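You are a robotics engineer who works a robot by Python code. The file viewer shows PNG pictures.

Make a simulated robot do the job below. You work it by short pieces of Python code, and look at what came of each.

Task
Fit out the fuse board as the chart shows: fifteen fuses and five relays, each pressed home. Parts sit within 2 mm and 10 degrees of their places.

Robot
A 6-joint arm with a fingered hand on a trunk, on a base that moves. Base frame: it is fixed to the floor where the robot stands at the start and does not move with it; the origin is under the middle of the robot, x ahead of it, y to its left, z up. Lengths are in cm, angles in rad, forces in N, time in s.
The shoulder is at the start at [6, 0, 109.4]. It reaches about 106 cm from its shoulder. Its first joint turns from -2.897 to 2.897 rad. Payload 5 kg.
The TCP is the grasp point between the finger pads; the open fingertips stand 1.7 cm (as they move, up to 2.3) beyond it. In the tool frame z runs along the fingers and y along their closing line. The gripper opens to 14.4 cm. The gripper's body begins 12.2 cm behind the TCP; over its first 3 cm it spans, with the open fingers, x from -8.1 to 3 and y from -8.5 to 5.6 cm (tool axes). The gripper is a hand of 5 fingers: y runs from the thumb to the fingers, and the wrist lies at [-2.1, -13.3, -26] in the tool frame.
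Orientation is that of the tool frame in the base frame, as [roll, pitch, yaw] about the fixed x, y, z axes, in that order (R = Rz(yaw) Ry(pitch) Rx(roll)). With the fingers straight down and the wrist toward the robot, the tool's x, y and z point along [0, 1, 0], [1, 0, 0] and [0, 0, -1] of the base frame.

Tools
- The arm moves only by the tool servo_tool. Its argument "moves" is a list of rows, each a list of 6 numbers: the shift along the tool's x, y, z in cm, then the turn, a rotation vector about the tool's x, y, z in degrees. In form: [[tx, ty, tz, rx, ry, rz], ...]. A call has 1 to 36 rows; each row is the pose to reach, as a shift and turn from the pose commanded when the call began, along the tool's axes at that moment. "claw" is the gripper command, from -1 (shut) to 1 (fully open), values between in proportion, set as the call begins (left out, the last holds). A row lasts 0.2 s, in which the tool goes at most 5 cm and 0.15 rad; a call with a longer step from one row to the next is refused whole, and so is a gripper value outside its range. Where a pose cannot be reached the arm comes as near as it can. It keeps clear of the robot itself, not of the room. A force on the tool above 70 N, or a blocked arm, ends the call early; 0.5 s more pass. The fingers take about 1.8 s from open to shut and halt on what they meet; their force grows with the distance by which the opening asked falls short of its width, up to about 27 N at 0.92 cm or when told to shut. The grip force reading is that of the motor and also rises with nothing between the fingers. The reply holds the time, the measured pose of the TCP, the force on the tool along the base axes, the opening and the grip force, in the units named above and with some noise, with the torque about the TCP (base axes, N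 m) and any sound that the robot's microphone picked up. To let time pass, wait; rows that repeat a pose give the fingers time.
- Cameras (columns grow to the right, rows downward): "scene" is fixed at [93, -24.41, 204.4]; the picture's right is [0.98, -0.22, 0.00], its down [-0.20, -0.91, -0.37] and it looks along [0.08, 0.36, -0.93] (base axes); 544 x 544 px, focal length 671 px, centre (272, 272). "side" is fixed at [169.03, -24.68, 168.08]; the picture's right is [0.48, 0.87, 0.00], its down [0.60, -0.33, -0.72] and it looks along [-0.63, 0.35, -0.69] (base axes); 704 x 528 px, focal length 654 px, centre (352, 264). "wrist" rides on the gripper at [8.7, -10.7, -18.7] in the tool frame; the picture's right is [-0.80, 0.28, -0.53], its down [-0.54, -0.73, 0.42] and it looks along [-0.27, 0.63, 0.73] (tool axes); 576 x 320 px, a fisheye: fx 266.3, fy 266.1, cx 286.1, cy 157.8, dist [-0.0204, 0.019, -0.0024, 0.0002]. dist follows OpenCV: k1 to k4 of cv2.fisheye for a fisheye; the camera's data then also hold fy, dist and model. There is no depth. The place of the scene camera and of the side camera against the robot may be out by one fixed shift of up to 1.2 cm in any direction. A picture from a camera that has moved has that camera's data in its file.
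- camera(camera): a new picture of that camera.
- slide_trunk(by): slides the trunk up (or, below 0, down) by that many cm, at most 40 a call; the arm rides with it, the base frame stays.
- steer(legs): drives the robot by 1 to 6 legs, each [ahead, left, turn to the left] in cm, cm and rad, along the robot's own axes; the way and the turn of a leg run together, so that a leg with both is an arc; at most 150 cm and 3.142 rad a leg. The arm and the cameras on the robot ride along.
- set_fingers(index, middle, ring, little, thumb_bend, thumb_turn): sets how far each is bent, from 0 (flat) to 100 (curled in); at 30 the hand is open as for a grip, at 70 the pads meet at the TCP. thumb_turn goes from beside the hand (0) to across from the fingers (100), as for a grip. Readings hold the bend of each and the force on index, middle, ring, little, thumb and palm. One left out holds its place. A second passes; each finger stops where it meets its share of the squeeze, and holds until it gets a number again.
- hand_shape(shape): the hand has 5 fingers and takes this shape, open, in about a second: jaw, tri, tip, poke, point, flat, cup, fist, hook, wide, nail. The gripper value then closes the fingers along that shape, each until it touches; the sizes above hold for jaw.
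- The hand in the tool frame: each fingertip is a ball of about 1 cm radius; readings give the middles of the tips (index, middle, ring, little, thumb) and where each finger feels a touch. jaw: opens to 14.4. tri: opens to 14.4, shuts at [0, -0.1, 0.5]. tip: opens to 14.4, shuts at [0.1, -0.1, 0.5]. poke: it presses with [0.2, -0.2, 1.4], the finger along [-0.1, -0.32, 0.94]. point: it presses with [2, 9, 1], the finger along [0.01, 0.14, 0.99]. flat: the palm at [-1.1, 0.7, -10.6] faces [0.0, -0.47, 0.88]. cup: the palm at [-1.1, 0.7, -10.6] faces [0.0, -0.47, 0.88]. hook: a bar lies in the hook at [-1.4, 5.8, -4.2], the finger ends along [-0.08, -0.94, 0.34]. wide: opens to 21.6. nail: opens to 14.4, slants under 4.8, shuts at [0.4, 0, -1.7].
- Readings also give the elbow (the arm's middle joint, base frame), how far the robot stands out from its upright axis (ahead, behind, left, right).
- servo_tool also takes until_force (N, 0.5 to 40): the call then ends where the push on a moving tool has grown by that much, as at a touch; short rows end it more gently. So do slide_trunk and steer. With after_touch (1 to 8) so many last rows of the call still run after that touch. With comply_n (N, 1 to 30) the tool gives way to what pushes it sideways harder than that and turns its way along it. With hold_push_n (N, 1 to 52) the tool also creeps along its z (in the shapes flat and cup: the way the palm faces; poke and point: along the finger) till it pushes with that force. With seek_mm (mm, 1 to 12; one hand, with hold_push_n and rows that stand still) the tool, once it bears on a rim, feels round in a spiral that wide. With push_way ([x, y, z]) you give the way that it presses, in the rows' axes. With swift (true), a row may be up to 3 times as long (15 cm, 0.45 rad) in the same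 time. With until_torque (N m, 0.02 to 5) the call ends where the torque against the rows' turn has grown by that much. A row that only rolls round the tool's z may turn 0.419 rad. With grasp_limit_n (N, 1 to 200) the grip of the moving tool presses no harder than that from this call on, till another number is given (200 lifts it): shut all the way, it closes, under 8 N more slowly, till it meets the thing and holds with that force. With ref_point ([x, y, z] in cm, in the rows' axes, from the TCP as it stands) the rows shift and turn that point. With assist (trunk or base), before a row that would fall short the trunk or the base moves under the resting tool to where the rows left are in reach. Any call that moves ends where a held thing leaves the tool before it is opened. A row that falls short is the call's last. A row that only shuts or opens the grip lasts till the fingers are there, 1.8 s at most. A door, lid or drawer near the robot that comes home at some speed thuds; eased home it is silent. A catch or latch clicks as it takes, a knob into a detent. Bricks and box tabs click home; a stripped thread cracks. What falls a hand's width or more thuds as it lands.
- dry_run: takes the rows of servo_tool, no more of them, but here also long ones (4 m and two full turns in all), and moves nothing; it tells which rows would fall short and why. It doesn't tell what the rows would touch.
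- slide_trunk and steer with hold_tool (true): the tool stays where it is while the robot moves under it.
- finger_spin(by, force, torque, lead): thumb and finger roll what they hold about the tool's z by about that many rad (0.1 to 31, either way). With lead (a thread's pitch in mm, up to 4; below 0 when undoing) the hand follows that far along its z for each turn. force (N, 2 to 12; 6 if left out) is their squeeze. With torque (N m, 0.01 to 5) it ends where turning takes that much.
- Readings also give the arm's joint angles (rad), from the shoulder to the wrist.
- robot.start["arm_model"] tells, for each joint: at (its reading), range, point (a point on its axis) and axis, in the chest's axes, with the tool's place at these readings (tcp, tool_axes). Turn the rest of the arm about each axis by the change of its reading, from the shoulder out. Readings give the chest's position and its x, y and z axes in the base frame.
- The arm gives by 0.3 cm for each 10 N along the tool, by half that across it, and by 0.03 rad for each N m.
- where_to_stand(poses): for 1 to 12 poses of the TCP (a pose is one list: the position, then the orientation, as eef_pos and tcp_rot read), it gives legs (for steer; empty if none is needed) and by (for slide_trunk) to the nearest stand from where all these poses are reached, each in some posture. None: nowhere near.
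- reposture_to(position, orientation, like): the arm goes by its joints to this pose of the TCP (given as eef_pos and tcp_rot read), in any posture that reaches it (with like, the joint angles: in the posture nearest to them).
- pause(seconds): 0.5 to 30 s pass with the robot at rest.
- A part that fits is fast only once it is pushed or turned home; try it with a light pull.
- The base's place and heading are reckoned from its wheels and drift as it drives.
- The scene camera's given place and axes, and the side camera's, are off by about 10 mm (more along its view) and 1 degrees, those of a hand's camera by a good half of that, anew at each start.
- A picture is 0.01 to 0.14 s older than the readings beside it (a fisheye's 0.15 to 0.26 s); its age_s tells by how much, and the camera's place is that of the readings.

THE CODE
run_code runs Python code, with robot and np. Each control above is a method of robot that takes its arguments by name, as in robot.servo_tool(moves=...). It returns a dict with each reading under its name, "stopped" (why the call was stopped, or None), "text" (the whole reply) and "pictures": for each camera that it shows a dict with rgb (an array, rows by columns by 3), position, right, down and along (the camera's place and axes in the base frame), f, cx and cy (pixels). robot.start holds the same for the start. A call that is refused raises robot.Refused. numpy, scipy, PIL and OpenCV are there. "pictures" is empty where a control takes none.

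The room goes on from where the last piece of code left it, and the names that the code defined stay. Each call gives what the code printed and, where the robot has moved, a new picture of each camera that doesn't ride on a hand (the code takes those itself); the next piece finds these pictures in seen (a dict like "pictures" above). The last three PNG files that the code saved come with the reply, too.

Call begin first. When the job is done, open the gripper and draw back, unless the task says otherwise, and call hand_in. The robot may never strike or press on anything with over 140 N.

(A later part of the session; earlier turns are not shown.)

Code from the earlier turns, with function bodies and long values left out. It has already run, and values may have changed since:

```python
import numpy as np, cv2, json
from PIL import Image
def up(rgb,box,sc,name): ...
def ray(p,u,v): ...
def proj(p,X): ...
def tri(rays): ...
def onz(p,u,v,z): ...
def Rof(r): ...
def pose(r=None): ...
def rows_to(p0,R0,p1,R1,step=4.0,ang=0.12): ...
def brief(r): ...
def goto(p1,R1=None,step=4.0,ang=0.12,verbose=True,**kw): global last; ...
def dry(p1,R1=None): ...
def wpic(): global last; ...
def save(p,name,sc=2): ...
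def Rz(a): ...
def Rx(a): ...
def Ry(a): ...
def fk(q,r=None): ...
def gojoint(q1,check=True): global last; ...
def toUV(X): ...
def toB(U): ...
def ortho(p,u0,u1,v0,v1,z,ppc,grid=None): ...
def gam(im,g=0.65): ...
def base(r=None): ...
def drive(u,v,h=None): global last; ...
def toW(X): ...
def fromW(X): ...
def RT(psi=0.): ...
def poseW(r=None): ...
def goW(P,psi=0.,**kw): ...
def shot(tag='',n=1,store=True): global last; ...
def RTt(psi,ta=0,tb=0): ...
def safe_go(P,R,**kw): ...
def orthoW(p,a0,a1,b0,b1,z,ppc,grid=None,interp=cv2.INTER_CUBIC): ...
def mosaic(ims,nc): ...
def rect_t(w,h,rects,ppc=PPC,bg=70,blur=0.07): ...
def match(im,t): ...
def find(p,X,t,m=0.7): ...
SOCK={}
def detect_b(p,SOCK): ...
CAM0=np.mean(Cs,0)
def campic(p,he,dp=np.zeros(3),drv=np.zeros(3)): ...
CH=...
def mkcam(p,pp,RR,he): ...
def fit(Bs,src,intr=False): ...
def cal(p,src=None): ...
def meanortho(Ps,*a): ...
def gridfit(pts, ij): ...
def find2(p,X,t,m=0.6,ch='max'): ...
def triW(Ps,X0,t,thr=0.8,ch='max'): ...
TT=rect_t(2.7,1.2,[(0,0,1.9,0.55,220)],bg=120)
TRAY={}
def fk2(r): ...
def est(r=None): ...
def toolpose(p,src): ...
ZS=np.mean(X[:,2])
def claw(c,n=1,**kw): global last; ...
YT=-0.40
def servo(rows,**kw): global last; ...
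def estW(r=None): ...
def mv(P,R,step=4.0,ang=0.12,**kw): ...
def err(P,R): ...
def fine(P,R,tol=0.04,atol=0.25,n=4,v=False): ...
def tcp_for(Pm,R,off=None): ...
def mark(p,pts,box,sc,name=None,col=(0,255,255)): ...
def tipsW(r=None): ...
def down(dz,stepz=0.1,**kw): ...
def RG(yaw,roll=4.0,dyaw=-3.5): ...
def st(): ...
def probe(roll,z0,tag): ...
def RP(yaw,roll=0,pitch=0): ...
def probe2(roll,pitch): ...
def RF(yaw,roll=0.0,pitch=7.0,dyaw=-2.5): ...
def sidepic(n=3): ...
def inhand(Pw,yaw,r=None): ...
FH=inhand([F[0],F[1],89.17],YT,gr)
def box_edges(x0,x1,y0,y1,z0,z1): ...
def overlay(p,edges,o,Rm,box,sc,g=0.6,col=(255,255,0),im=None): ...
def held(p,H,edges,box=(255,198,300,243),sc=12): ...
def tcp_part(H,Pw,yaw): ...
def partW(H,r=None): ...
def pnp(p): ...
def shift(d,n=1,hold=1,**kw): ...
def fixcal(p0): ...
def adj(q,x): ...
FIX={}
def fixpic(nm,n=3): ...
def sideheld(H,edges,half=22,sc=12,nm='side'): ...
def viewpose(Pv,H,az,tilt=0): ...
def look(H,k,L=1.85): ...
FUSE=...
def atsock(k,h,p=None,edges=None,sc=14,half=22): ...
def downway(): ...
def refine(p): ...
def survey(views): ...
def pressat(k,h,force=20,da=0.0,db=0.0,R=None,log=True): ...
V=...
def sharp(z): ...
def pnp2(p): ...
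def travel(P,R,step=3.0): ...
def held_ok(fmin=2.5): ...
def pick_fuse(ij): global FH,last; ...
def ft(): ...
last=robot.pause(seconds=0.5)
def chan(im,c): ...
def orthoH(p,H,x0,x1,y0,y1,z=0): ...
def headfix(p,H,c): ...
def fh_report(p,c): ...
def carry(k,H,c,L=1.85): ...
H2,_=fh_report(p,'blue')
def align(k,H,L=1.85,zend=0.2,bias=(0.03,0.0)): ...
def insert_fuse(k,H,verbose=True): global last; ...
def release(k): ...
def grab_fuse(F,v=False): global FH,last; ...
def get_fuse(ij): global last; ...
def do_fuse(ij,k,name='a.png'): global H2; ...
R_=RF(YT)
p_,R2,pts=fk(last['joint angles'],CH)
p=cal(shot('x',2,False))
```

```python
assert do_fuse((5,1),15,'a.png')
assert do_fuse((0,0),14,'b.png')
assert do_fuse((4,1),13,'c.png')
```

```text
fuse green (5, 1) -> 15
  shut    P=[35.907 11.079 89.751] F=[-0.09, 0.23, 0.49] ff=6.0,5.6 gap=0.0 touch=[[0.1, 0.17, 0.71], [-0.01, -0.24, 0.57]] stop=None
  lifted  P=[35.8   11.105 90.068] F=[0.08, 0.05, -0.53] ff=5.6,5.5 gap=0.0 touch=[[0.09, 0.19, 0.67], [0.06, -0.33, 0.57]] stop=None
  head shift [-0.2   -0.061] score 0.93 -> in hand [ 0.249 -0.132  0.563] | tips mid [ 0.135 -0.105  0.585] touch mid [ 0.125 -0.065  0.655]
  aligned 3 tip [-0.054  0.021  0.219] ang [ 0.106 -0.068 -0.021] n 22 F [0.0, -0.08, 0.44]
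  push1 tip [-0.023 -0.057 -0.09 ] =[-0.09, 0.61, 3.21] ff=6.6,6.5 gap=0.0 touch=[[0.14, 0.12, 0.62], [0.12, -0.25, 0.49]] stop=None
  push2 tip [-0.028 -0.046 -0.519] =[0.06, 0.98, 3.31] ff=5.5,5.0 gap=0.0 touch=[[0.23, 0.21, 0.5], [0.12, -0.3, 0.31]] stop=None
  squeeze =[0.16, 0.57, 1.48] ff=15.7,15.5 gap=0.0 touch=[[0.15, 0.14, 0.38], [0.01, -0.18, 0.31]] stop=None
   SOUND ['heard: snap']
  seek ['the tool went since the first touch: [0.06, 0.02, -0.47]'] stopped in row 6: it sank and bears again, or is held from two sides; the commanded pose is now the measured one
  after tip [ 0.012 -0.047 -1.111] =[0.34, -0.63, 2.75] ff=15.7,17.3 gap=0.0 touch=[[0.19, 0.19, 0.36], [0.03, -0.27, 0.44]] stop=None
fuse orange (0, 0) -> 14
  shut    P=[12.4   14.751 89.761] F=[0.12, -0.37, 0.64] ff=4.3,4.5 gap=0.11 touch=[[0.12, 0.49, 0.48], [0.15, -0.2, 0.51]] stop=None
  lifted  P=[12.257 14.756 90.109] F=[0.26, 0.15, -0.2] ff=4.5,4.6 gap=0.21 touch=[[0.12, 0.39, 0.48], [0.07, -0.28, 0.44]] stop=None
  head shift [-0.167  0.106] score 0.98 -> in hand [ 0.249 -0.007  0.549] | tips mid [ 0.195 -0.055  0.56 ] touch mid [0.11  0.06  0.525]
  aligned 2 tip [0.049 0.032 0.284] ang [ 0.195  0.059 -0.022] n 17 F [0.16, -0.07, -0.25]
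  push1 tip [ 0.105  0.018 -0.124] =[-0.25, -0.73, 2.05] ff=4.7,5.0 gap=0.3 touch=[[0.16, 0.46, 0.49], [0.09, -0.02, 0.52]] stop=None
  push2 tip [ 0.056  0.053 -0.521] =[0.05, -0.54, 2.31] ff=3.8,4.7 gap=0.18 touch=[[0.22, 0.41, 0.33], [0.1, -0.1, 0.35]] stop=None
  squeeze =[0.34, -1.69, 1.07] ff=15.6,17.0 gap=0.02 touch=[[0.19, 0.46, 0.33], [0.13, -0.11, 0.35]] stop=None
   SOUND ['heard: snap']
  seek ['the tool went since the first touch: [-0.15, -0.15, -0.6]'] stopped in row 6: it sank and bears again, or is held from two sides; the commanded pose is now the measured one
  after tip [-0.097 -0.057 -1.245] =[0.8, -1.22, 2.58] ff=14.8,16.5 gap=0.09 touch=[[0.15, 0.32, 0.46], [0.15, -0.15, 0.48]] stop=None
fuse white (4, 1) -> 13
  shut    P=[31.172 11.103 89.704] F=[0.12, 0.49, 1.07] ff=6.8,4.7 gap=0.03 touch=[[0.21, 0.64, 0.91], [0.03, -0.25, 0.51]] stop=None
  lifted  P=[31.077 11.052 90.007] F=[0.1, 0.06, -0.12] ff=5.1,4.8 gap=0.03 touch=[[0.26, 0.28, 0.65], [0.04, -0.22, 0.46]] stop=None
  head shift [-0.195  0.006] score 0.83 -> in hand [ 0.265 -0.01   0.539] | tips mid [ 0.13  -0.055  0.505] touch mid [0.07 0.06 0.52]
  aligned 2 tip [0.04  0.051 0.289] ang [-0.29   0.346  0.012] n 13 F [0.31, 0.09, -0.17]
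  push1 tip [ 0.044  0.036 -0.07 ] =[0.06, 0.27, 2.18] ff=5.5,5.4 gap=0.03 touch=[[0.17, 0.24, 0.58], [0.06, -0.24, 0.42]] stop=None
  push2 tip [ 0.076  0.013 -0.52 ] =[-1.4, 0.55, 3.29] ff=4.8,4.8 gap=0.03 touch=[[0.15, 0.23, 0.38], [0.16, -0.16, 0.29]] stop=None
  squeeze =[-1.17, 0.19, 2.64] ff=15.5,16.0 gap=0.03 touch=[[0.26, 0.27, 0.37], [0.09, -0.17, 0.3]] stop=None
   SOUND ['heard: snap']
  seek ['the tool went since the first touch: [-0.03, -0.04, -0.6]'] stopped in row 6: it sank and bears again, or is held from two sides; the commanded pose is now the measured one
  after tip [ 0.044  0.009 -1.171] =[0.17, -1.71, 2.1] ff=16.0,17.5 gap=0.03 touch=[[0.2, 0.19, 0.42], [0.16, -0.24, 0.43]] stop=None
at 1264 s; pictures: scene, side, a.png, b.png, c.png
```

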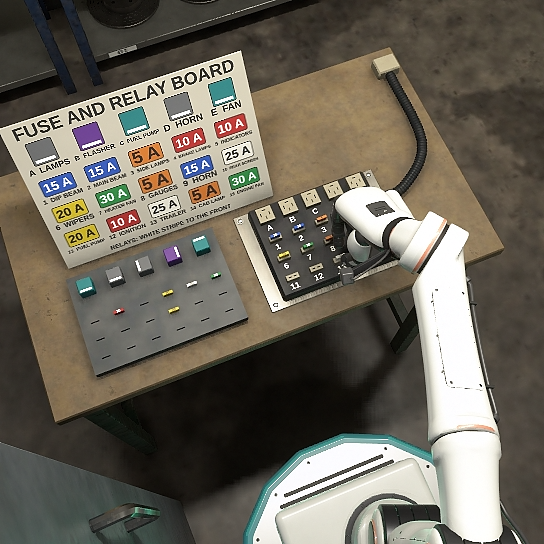

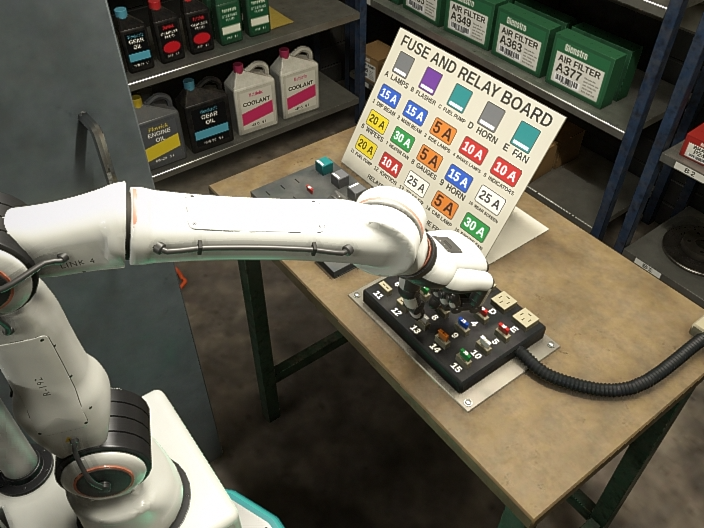

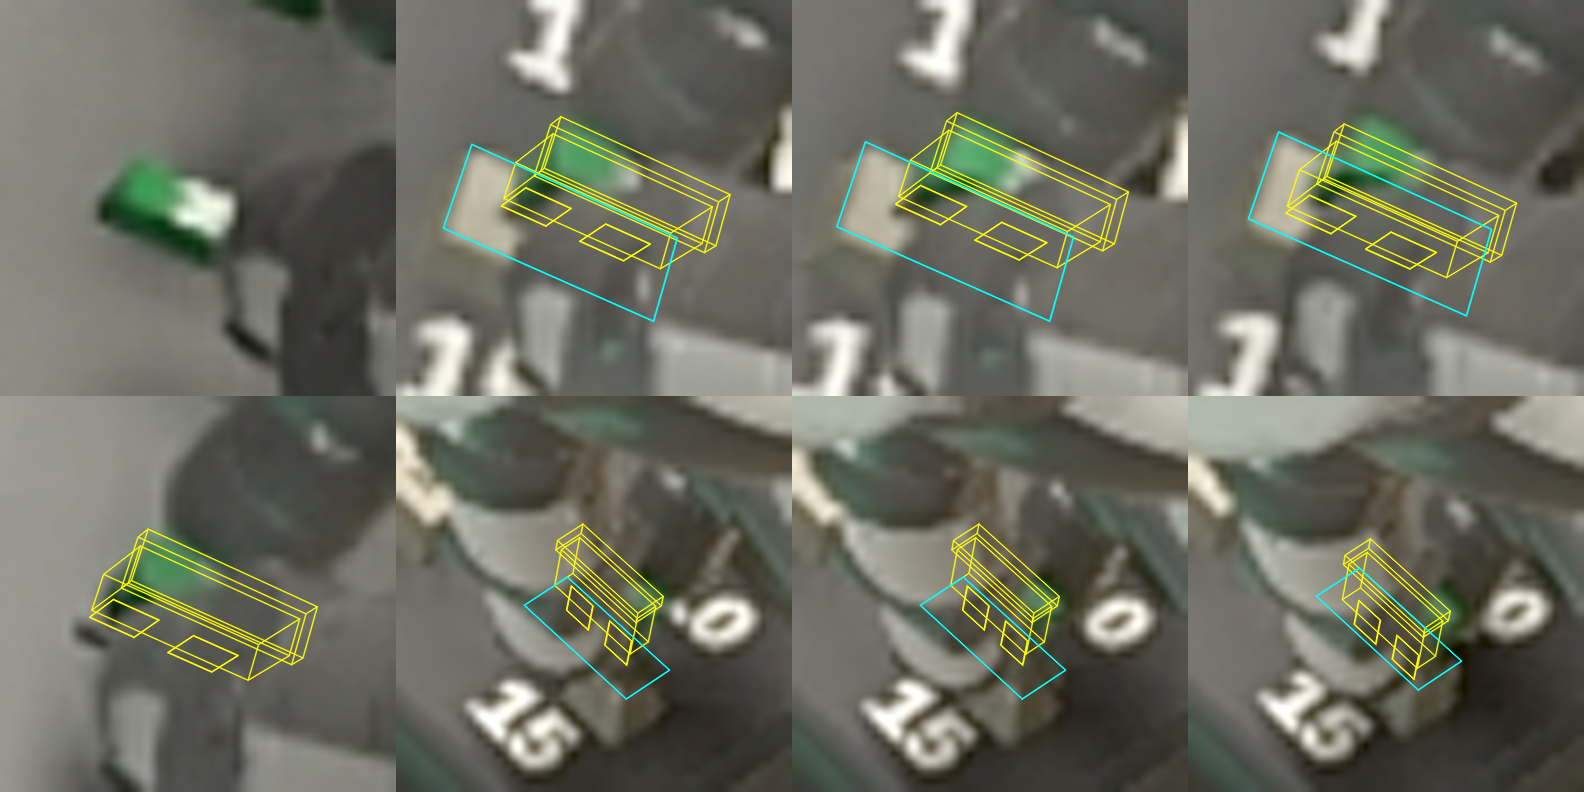

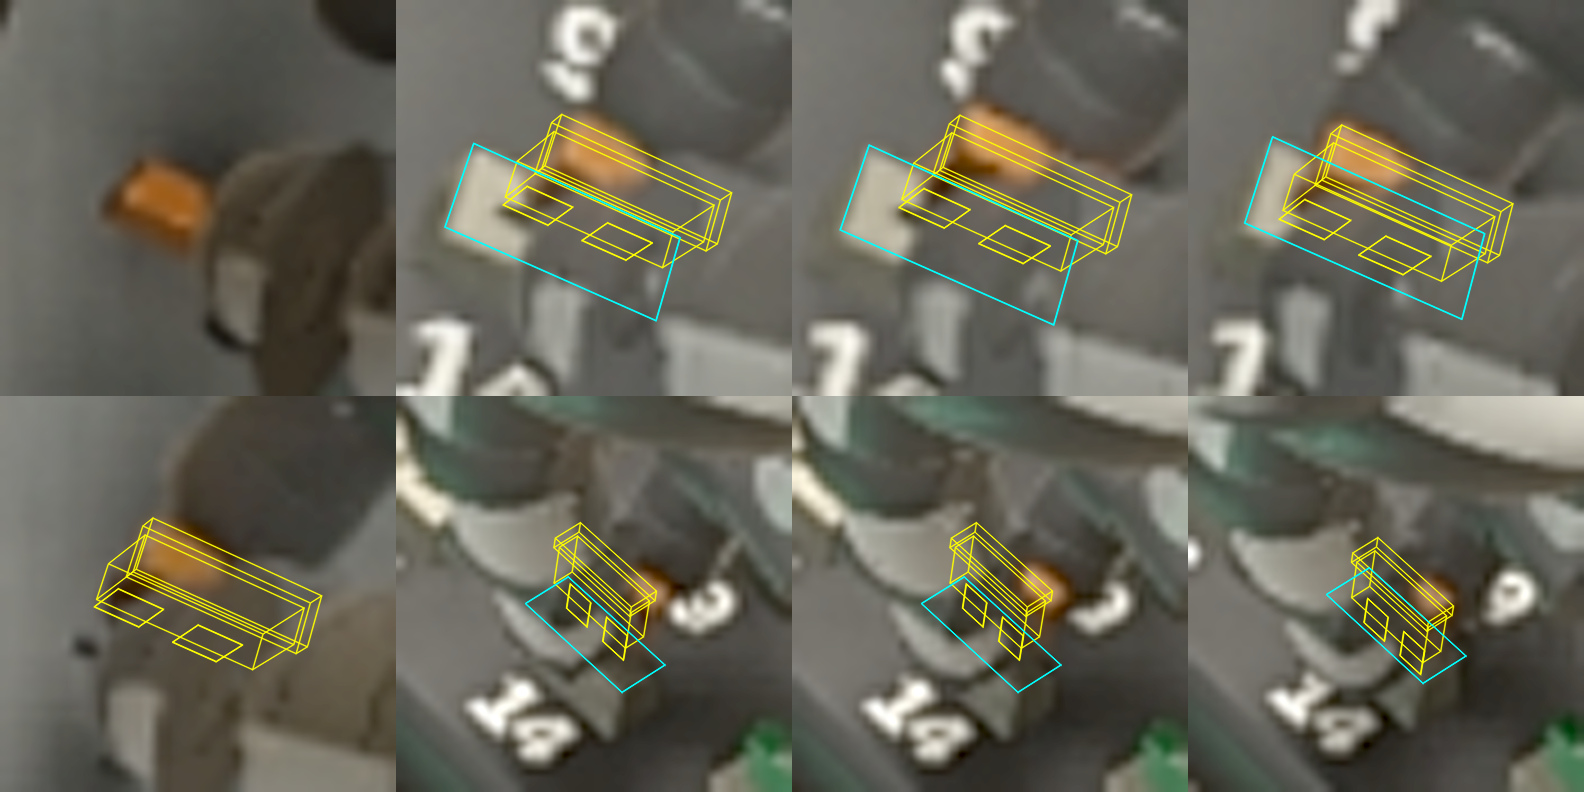

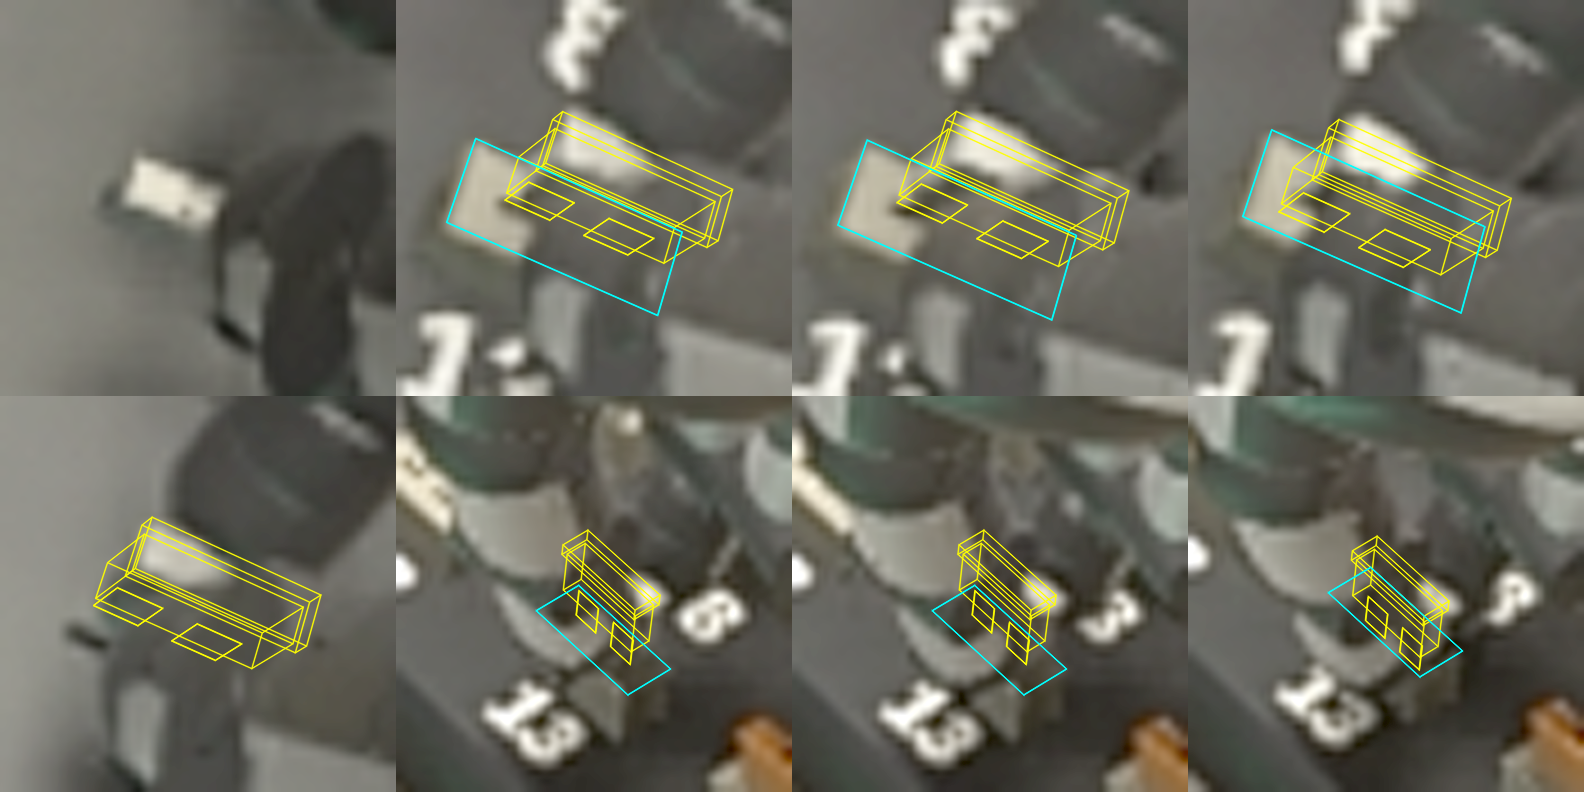

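```python
assert do_fuse((1,0),12,'a.png')
assert do_fuse((3,1),11,'b.png')
P0,_=estW(); mv([P0[0],P0[1],98],est()[1])
servo([[0]*6]*2,claw=-0.85)
SV=[([56,18,98],(0,0,0)),([62,20,98],(0,12,0)),([68,18,98],(0,0,0)),([74,18,98],(0,0,0)),([78,17,99],(0,0,0)),([72,12,98],(0,0,0)),([70,12,99],(-40,0,0)),([62,10,99],(-40,0,0)),([66,20,100],(25,0,0)),([58,20,100],(25,0,0))]
V=survey(SV)
def fuse_table(V):
    out={}
    for k in range(1,16):
        X0,n,e=triW(V,SOCK[k]+[0,0,1.25],TT,thr=0.68); out[k]=X0-SOCK[k]; print(k,out[k],n,np.round(e,3))
    return out
FT=fuse_table(V)
Image.fromarray(meanortho(V,45,71,5,25,ZS+1.25,45)).save('c.png')
```

```text
fuse red (1, 0) -> 12
  shut    P=[17.118 14.794 89.908] F=[0.16, -0.18, 0.44] ff=5.7,5.7 gap=0.0 touch=[[0.05, 0.32, 0.63], [-0.03, -0.31, 0.64]] stop=None
  lifted  P=[17.053 14.744 90.145] F=[0.05, 0.34, -0.13] ff=5.7,5.5 gap=0.0 touch=[[0.07, 0.26, 0.7], [-0.09, -0.31, 0.58]] stop=None
  head shift [-0.099  0.024] score 0.97 -> in hand [ 0.204 -0.107  0.634] | tips mid [ 0.09 -0.07  0.62] touch mid [0.09  0.005 0.625]
  aligned 3 tip [-0.037  0.033  0.166] ang [ 0.     0.175 -0.13 ] n 9 F [0.07, 0.05, 0.76]
  push1 tip [ 0.005  0.074 -0.143] =[0.0, -0.09, 2.4] ff=5.8,6.1 gap=0.0 touch=[[0.12, 0.26, 0.54], [0.06, -0.37, 0.64]] stop=None
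  push2 tip [ 0.036  0.062 -0.357] =[-0.2, 0.27, 4.8] ff=6.5,6.5 gap=0.0 touch=[[0.21, 0.2, 0.57], [0.1, -0.31, 0.56]] stop=None
  squeeze =[0.52, 0.02, 4.99] ff=16.1,17.0 gap=0.0 touch=[[0.29, 0.3, 0.51], [0.14, -0.26, 0.51]] stop=None
  seek ['the tool went since the first touch: [0.1, -0.05, -0.53]'] stopped in row 6: it sank and bears again, or is held from two sides; the commanded pose is now the measured one
  after tip [ 0.113  0.    -0.966] =[0.77, -1.34, 2.13] ff=15.5,17.2 gap=0.0 touch=[[0.29, 0.37, 0.32], [0.25, -0.19, 0.3]] stop=None
Traceback (most recent call last):
  File "code67", line 2, in <module>
    assert do_fuse((1,0),12,'a.png')
           ~~~~~~~^^^^^^^^^^^^^^^^^^
AssertionError
at 1314 s; pictures: scene, side, a.png
```

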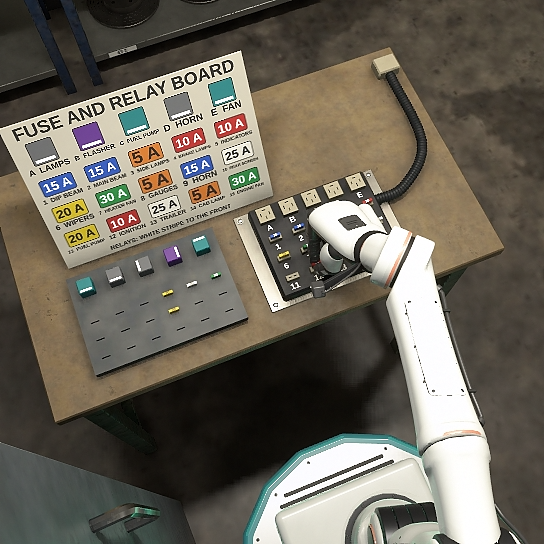

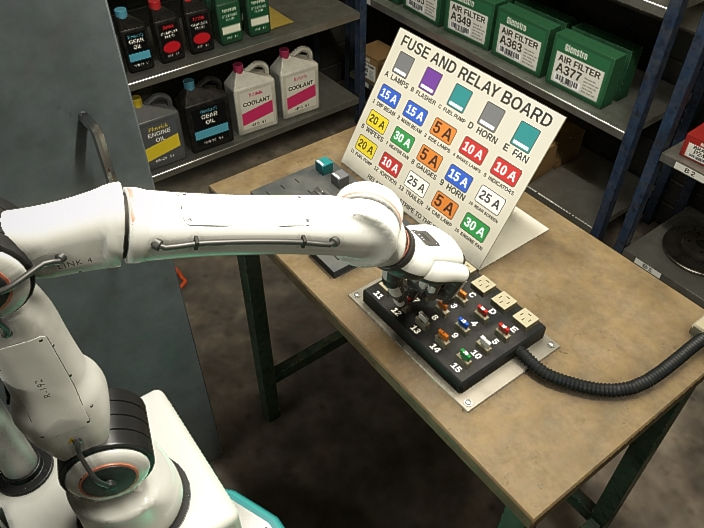

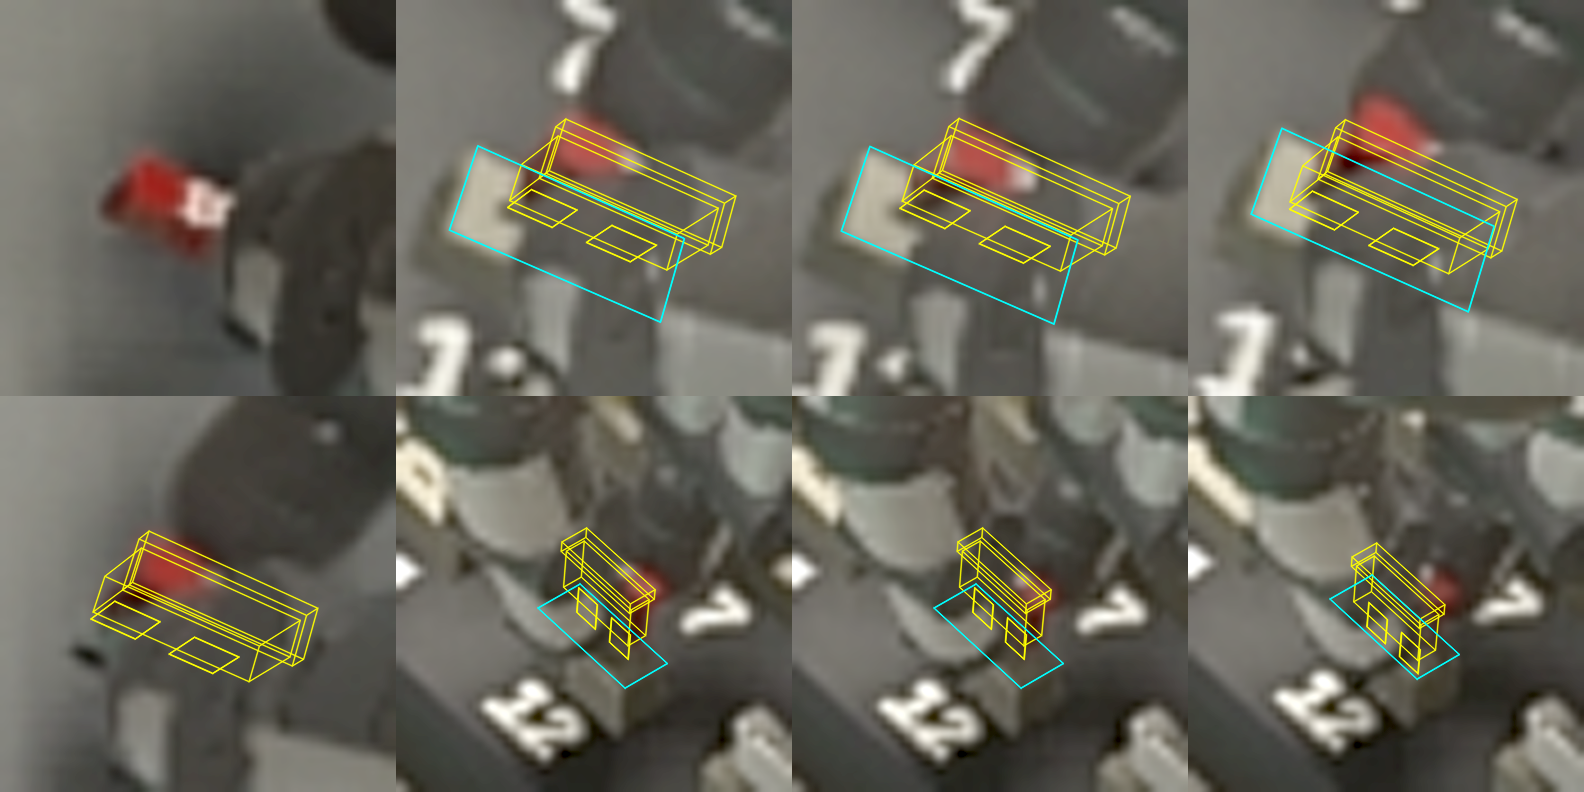

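```python
im1=atsock(12,1.6,sc=9)
servo([[0]*6]*6,hold_push_n=12,seek_mm=2,push_way=downway()); print([l for l in last['text'].split('\n') if 'since the first' in l],last['stopped'])
p,tip,ang,n=look(H2,12); print('tip',tip,st())
Image.fromarray(np.hstack([im1,atsock(12,1.22,p,sc=9)])).save('a.png')
```

```text
SOUND ['heard: snap']
['the tool went since the first touch: [0.09, -0.04, -0.29]'] stopped in row 6: it sank and bears again, or is held from two sides; the commanded pose is now the measured one
tip [ 0.16  -0.026 -1.276] P=[53.666  8.581 91.858] F=[0.46, -0.63, 2.02] ff=15.9,17.3 gap=0.0 touch=[[0.32, 0.16, 0.34], [0.19, -0.2, 0.41]] stop=None
at 1322 s; pictures: scene, side, a.png
```

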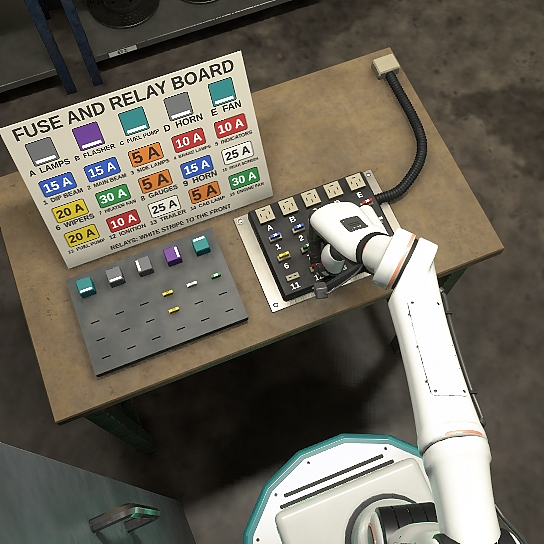

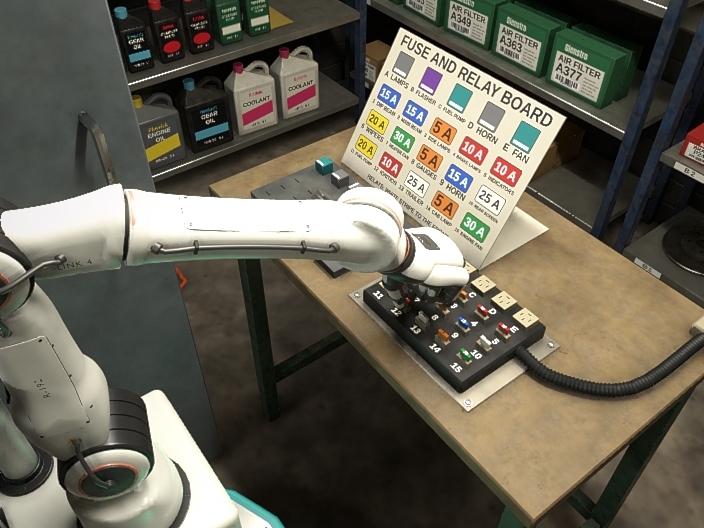

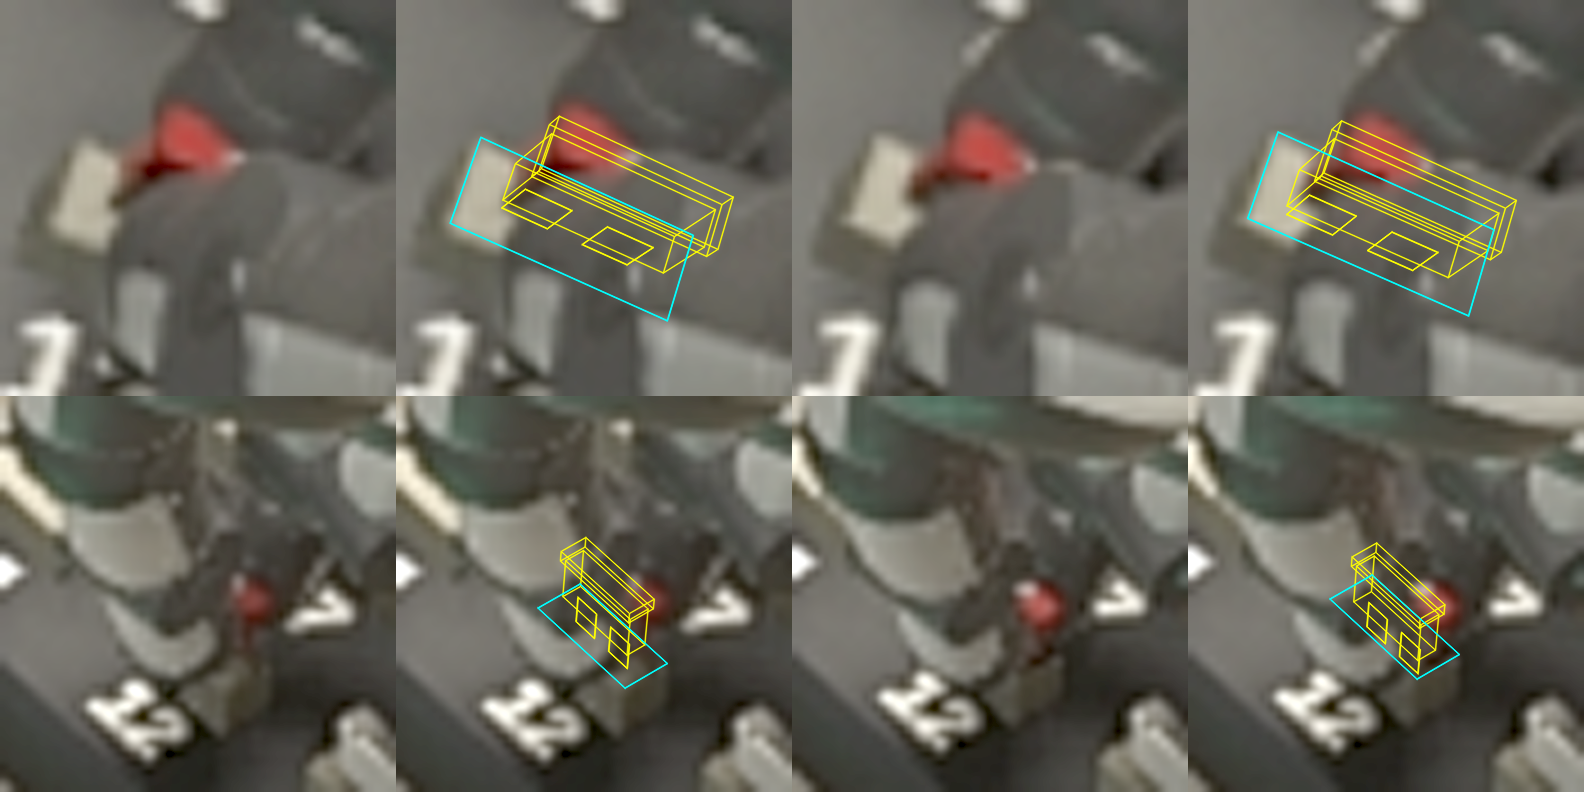

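```python
release(12)
assert do_fuse((3,1),11,'b.png')
P0,_=estW(); mv([P0[0],P0[1],98],est()[1])
servo([[0]*6]*2,claw=-0.85)
SV=[([56,18,98],(0,0,0)),([62,20,98],(0,12,0)),([68,18,98],(0,0,0)),([74,18,98],(0,0,0)),([78,17,99],(0,0,0)),([72,12,98],(0,0,0)),([70,12,99],(-40,0,0)),([62,10,99],(-40,0,0)),([66,20,100],(25,0,0)),([58,20,100],(25,0,0))]
V=survey(SV)
def fuse_table(V):
    out={}
    for k in range(1,16):
        X0,n,e=triW(V,SOCK[k]+[0,0,1.25],TT,thr=0.68); out[k]=X0-SOCK[k]; print(k,out[k],n,np.round(e,3))
    return out
FT=fuse_table(V)
Image.fromarray(meanortho(V,45,71,5,25,ZS+1.25,45)).save('c.png')
```

```text
fuse yellow (3, 1) -> 11
  shut    P=[26.376 11.145 89.782] F=[0.28, 0.89, 1.29] ff=8.2,6.1 gap=0.0 touch=[[0.21, -0.06, 0.72], [-0.01, -0.62, 0.6]] stop=None
  lifted  P=[26.305 11.173 90.162] F=[0.49, 0.33, 0.01] ff=7.1,6.9 gap=0.0 touch=[[0.06, 0.06, 0.69], [0.08, -0.64, 0.7]] stop=None
  head shift [0. 0.] score 0.00 -> in hand [ 0.008 -0.047  0.489] | tips mid [ 0.115 -0.385  0.52 ] touch mid [ 0.1   -0.285  0.685]
Traceback (most recent call last):
  File "code69", line 3, in <module>
    assert do_fuse((3,1),11,'b.png')
           ~~~~~~~^^^^^^^^^^^^^^^^^^
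  File "code61", line 45, in do_fuse
    assert sc_>0.8 and abs(H2[0][0]-0.1)<0.3 and abs(H2[0][1])<0.35,'odd head'
           ^^^^^^^^^^^^^^^^^^^^^^^^^^^^^^^^^^^^^^^^^^^^^^^^^^^^^^^^
AssertionError: odd head
at 1347 s; pictures: scene, side, b.png
```

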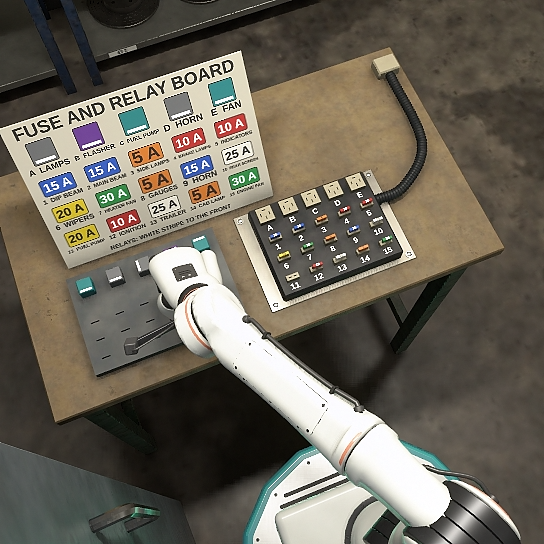

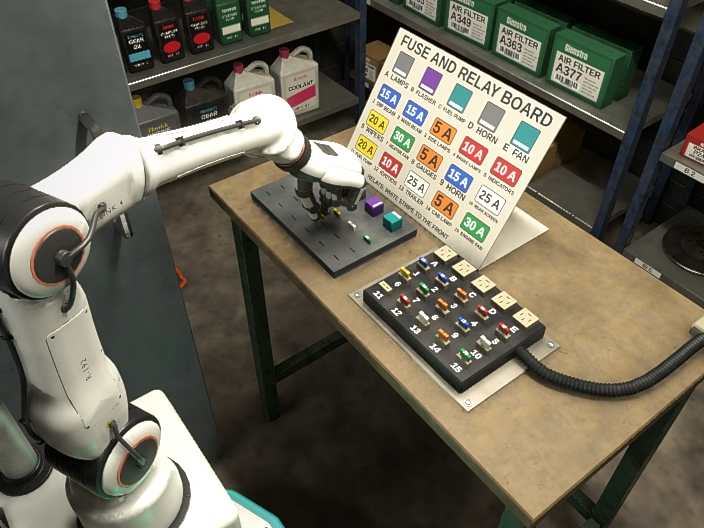

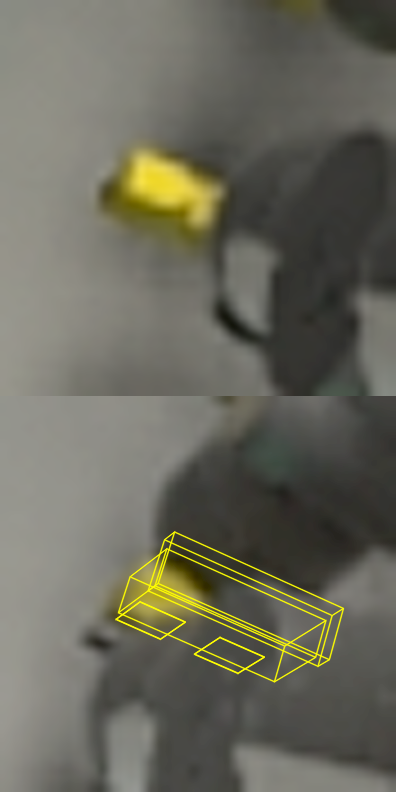

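```python
p=cal(shot('x',3,False)); print(st(),ft())
Hg=(np.array([0.1,-0.35,0.62]),FH[1])
H2,sc_,im,d=headfix(p,Hg,'yellow'); print(H2[0],sc_,d)
Image.fromarray(np.vstack([held(p,H2,FUSE,box=(252,200,296,244),sc=12),sideheld(H2,FUSE,sc=12)])).save('a.png')
print(partW(H2)[0]-TRAY[3,1])
```

```text
P=[26.353 11.147 91.063] F=[-0.04, -0.25, -0.48] ff=7.1,6.9 gap=0.0 touch=[[0.06, -0.03, 0.69], [0.16, -0.63, 0.64]] stop=None ([0.22, 0.71, 0.56], [0.01, -1.48, 0.48], 4.6)
[ 0.195 -0.401  0.633] 0.9521953 [-0.098 -0.047]
[-0.213 -0.387  1.235]
at 1347 s; pictures: scene, side, a.png
```

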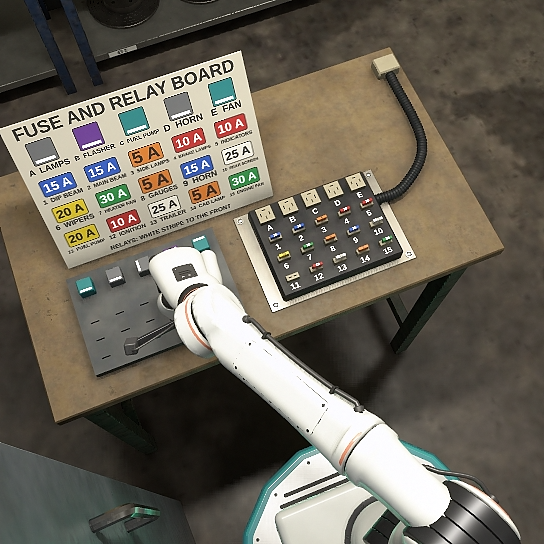

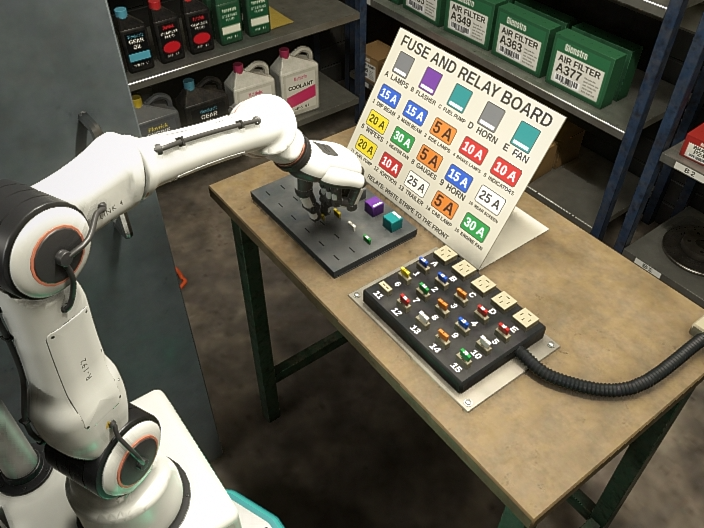

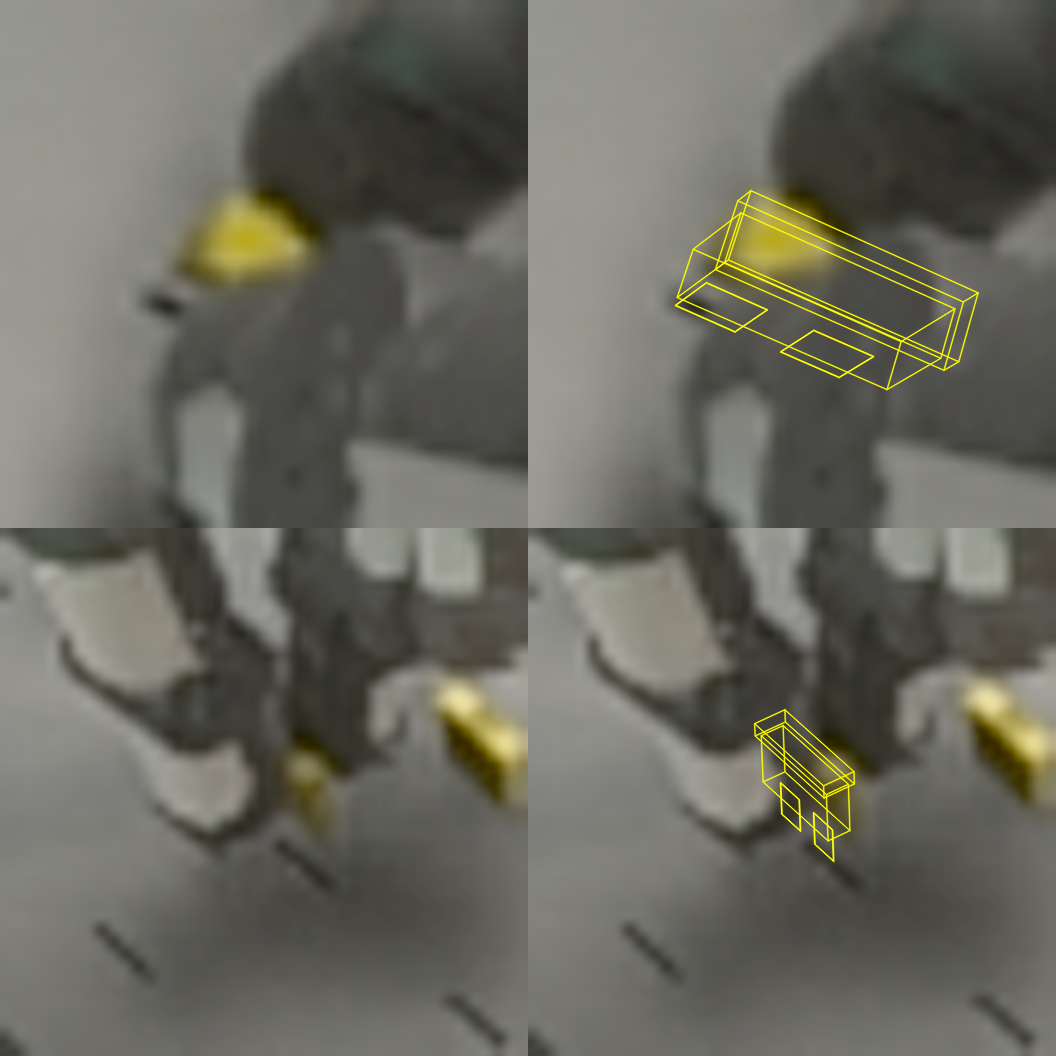

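```python
ims=[]
for d in [(0.03,0.03,-0.35),(0.03,0.05,-0.25),(0.03,0.08,-0.2)]:
    shift(d,5); p=cal(shot('x',3,False)); H3,sc_,im,dd=headfix(p,H2,'yellow'); print(st(),partW(H3)[0]-TRAY[3,1],sc_)
    ims.append(np.vstack([held(p,H3,FUSE,box=(252,200,296,244),sc=9)[:,:396],sideheld(H3,FUSE,sc=9)[:,:396]]))
    if last['mean force'][2]>1.5: break
Image.fromarray(np.hstack(ims)).save('a.png')
```

```text
P=[26.366 11.152 90.825] F=[0.0, -0.19, 0.1] ff=7.1,6.9 gap=0.0 touch=[[0.12, -0.02, 0.75], [0.12, -0.64, 0.68]] stop=None [-0.201 -0.379  0.997] 0.95413476
P=[26.432 11.251 90.507] F=[-0.19, 0.25, -0.3] ff=6.5,6.4 gap=0.0 touch=[[0.1, -0.06, 0.59], [-0.05, -0.59, 0.74]] stop=None [-0.111 -0.275  0.679] 0.9560868
P=[26.479 11.311 90.35 ] F=[-0.16, -0.21, -0.08] ff=6.7,7.0 gap=0.0 touch=[[0.14, 0.06, 0.69], [0.01, -0.59, 0.77]] stop=None [ 0.003 -0.251  0.522] 0.9587237
at 1353 s; pictures: scene, side, a.png
```

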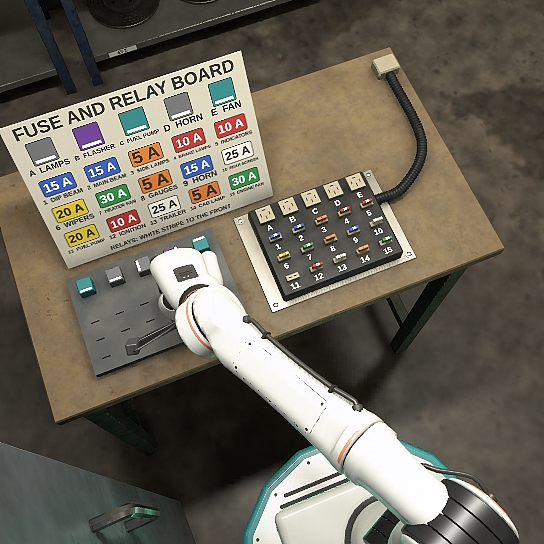

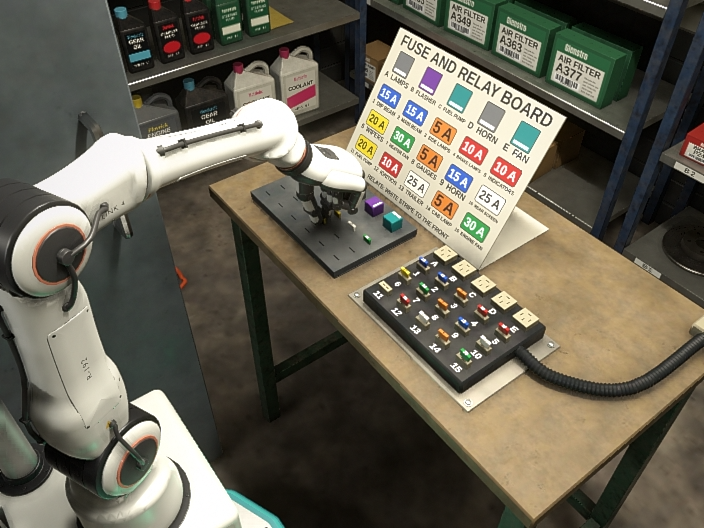

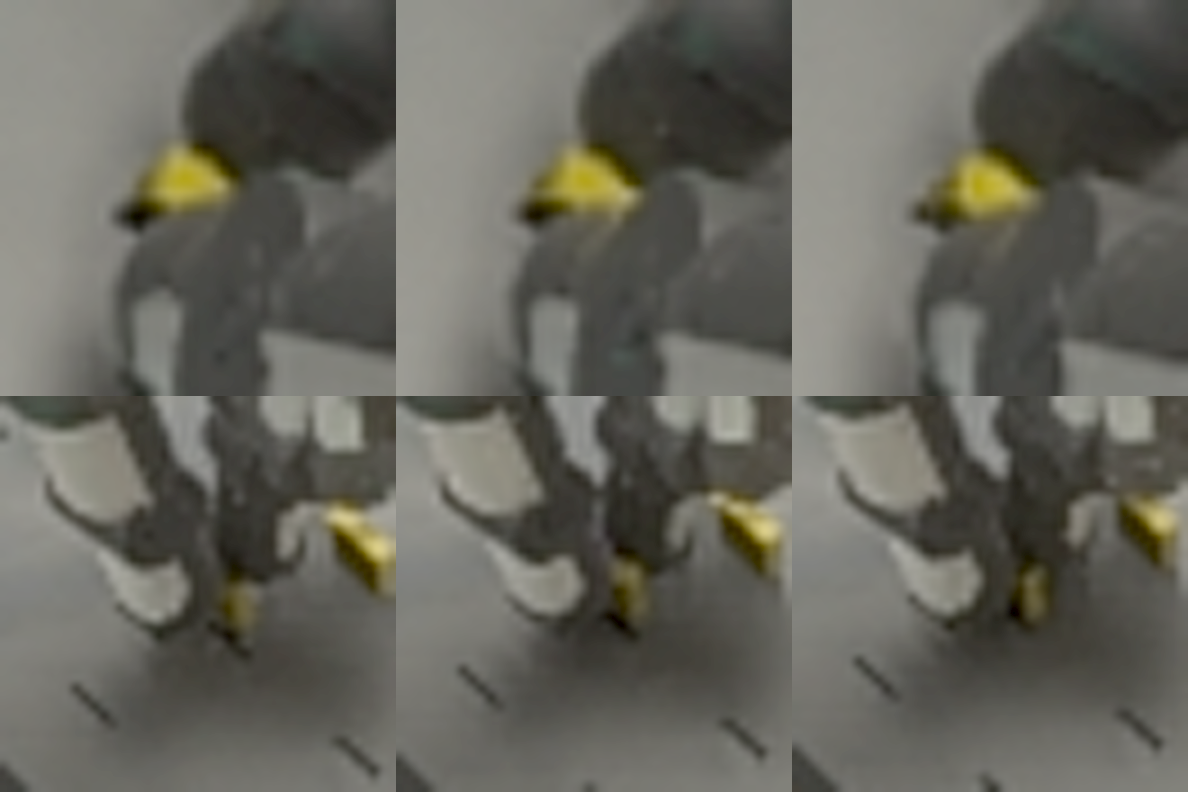

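```python
ims=[]
for d in [(0.0,0.1,-0.2),(0.0,0.08,-0.2),(0,0.03,-0.15),(0,0,-0.12)]:
    shift(d,4); p=cal(shot('x',3,False)); H3,sc_,im,dd=headfix(p,H2,'yellow'); print(st(),partW(H3)[0]-TRAY[3,1],sc_)
    ims.append(np.vstack([held(p,H3,FUSE,box=(252,200,296,244),sc=9)[:,:396],sideheld(H3,FUSE,sc=9)[:,:396]]))
    if last['mean force'][2]>1.5: break
Image.fromarray(np.hstack(ims)).save('a.png')
```

```text
P=[26.429 11.345 90.11 ] F=[0.03, -0.66, 0.1] ff=6.5,7.2 gap=0.0 touch=[[0.12, -0.22, 0.77], [0.09, -0.57, 0.7]] stop=None [-0.099 -0.208  0.282] 0.95135933
P=[26.413 11.464 89.953] F=[0.08, -0.38, -0.23] ff=6.7,7.2 gap=0.0 touch=[[0.13, -0.1, 0.75], [-0.05, -0.62, 0.72]] stop=None [-0.102 -0.084  0.125] 0.9535476
P=[26.413 11.484 89.894] F=[-0.41, -0.87, 0.83] ff=6.9,7.6 gap=0.0 touch=[[0.1, -0.08, 0.62], [0.07, -0.59, 0.7]] stop=None [-0.079 -0.057  0.066] 0.9555113
P=[26.463 11.478 89.792] F=[-0.18, -0.37, 1.49] ff=7.3,7.8 gap=0.0 touch=[[0.15, -0.01, 0.6], [0.08, -0.61, 0.62]] stop=None [-0.042 -0.028 -0.035] 0.9499566
at 1359 s; pictures: scene, side, a.png
```

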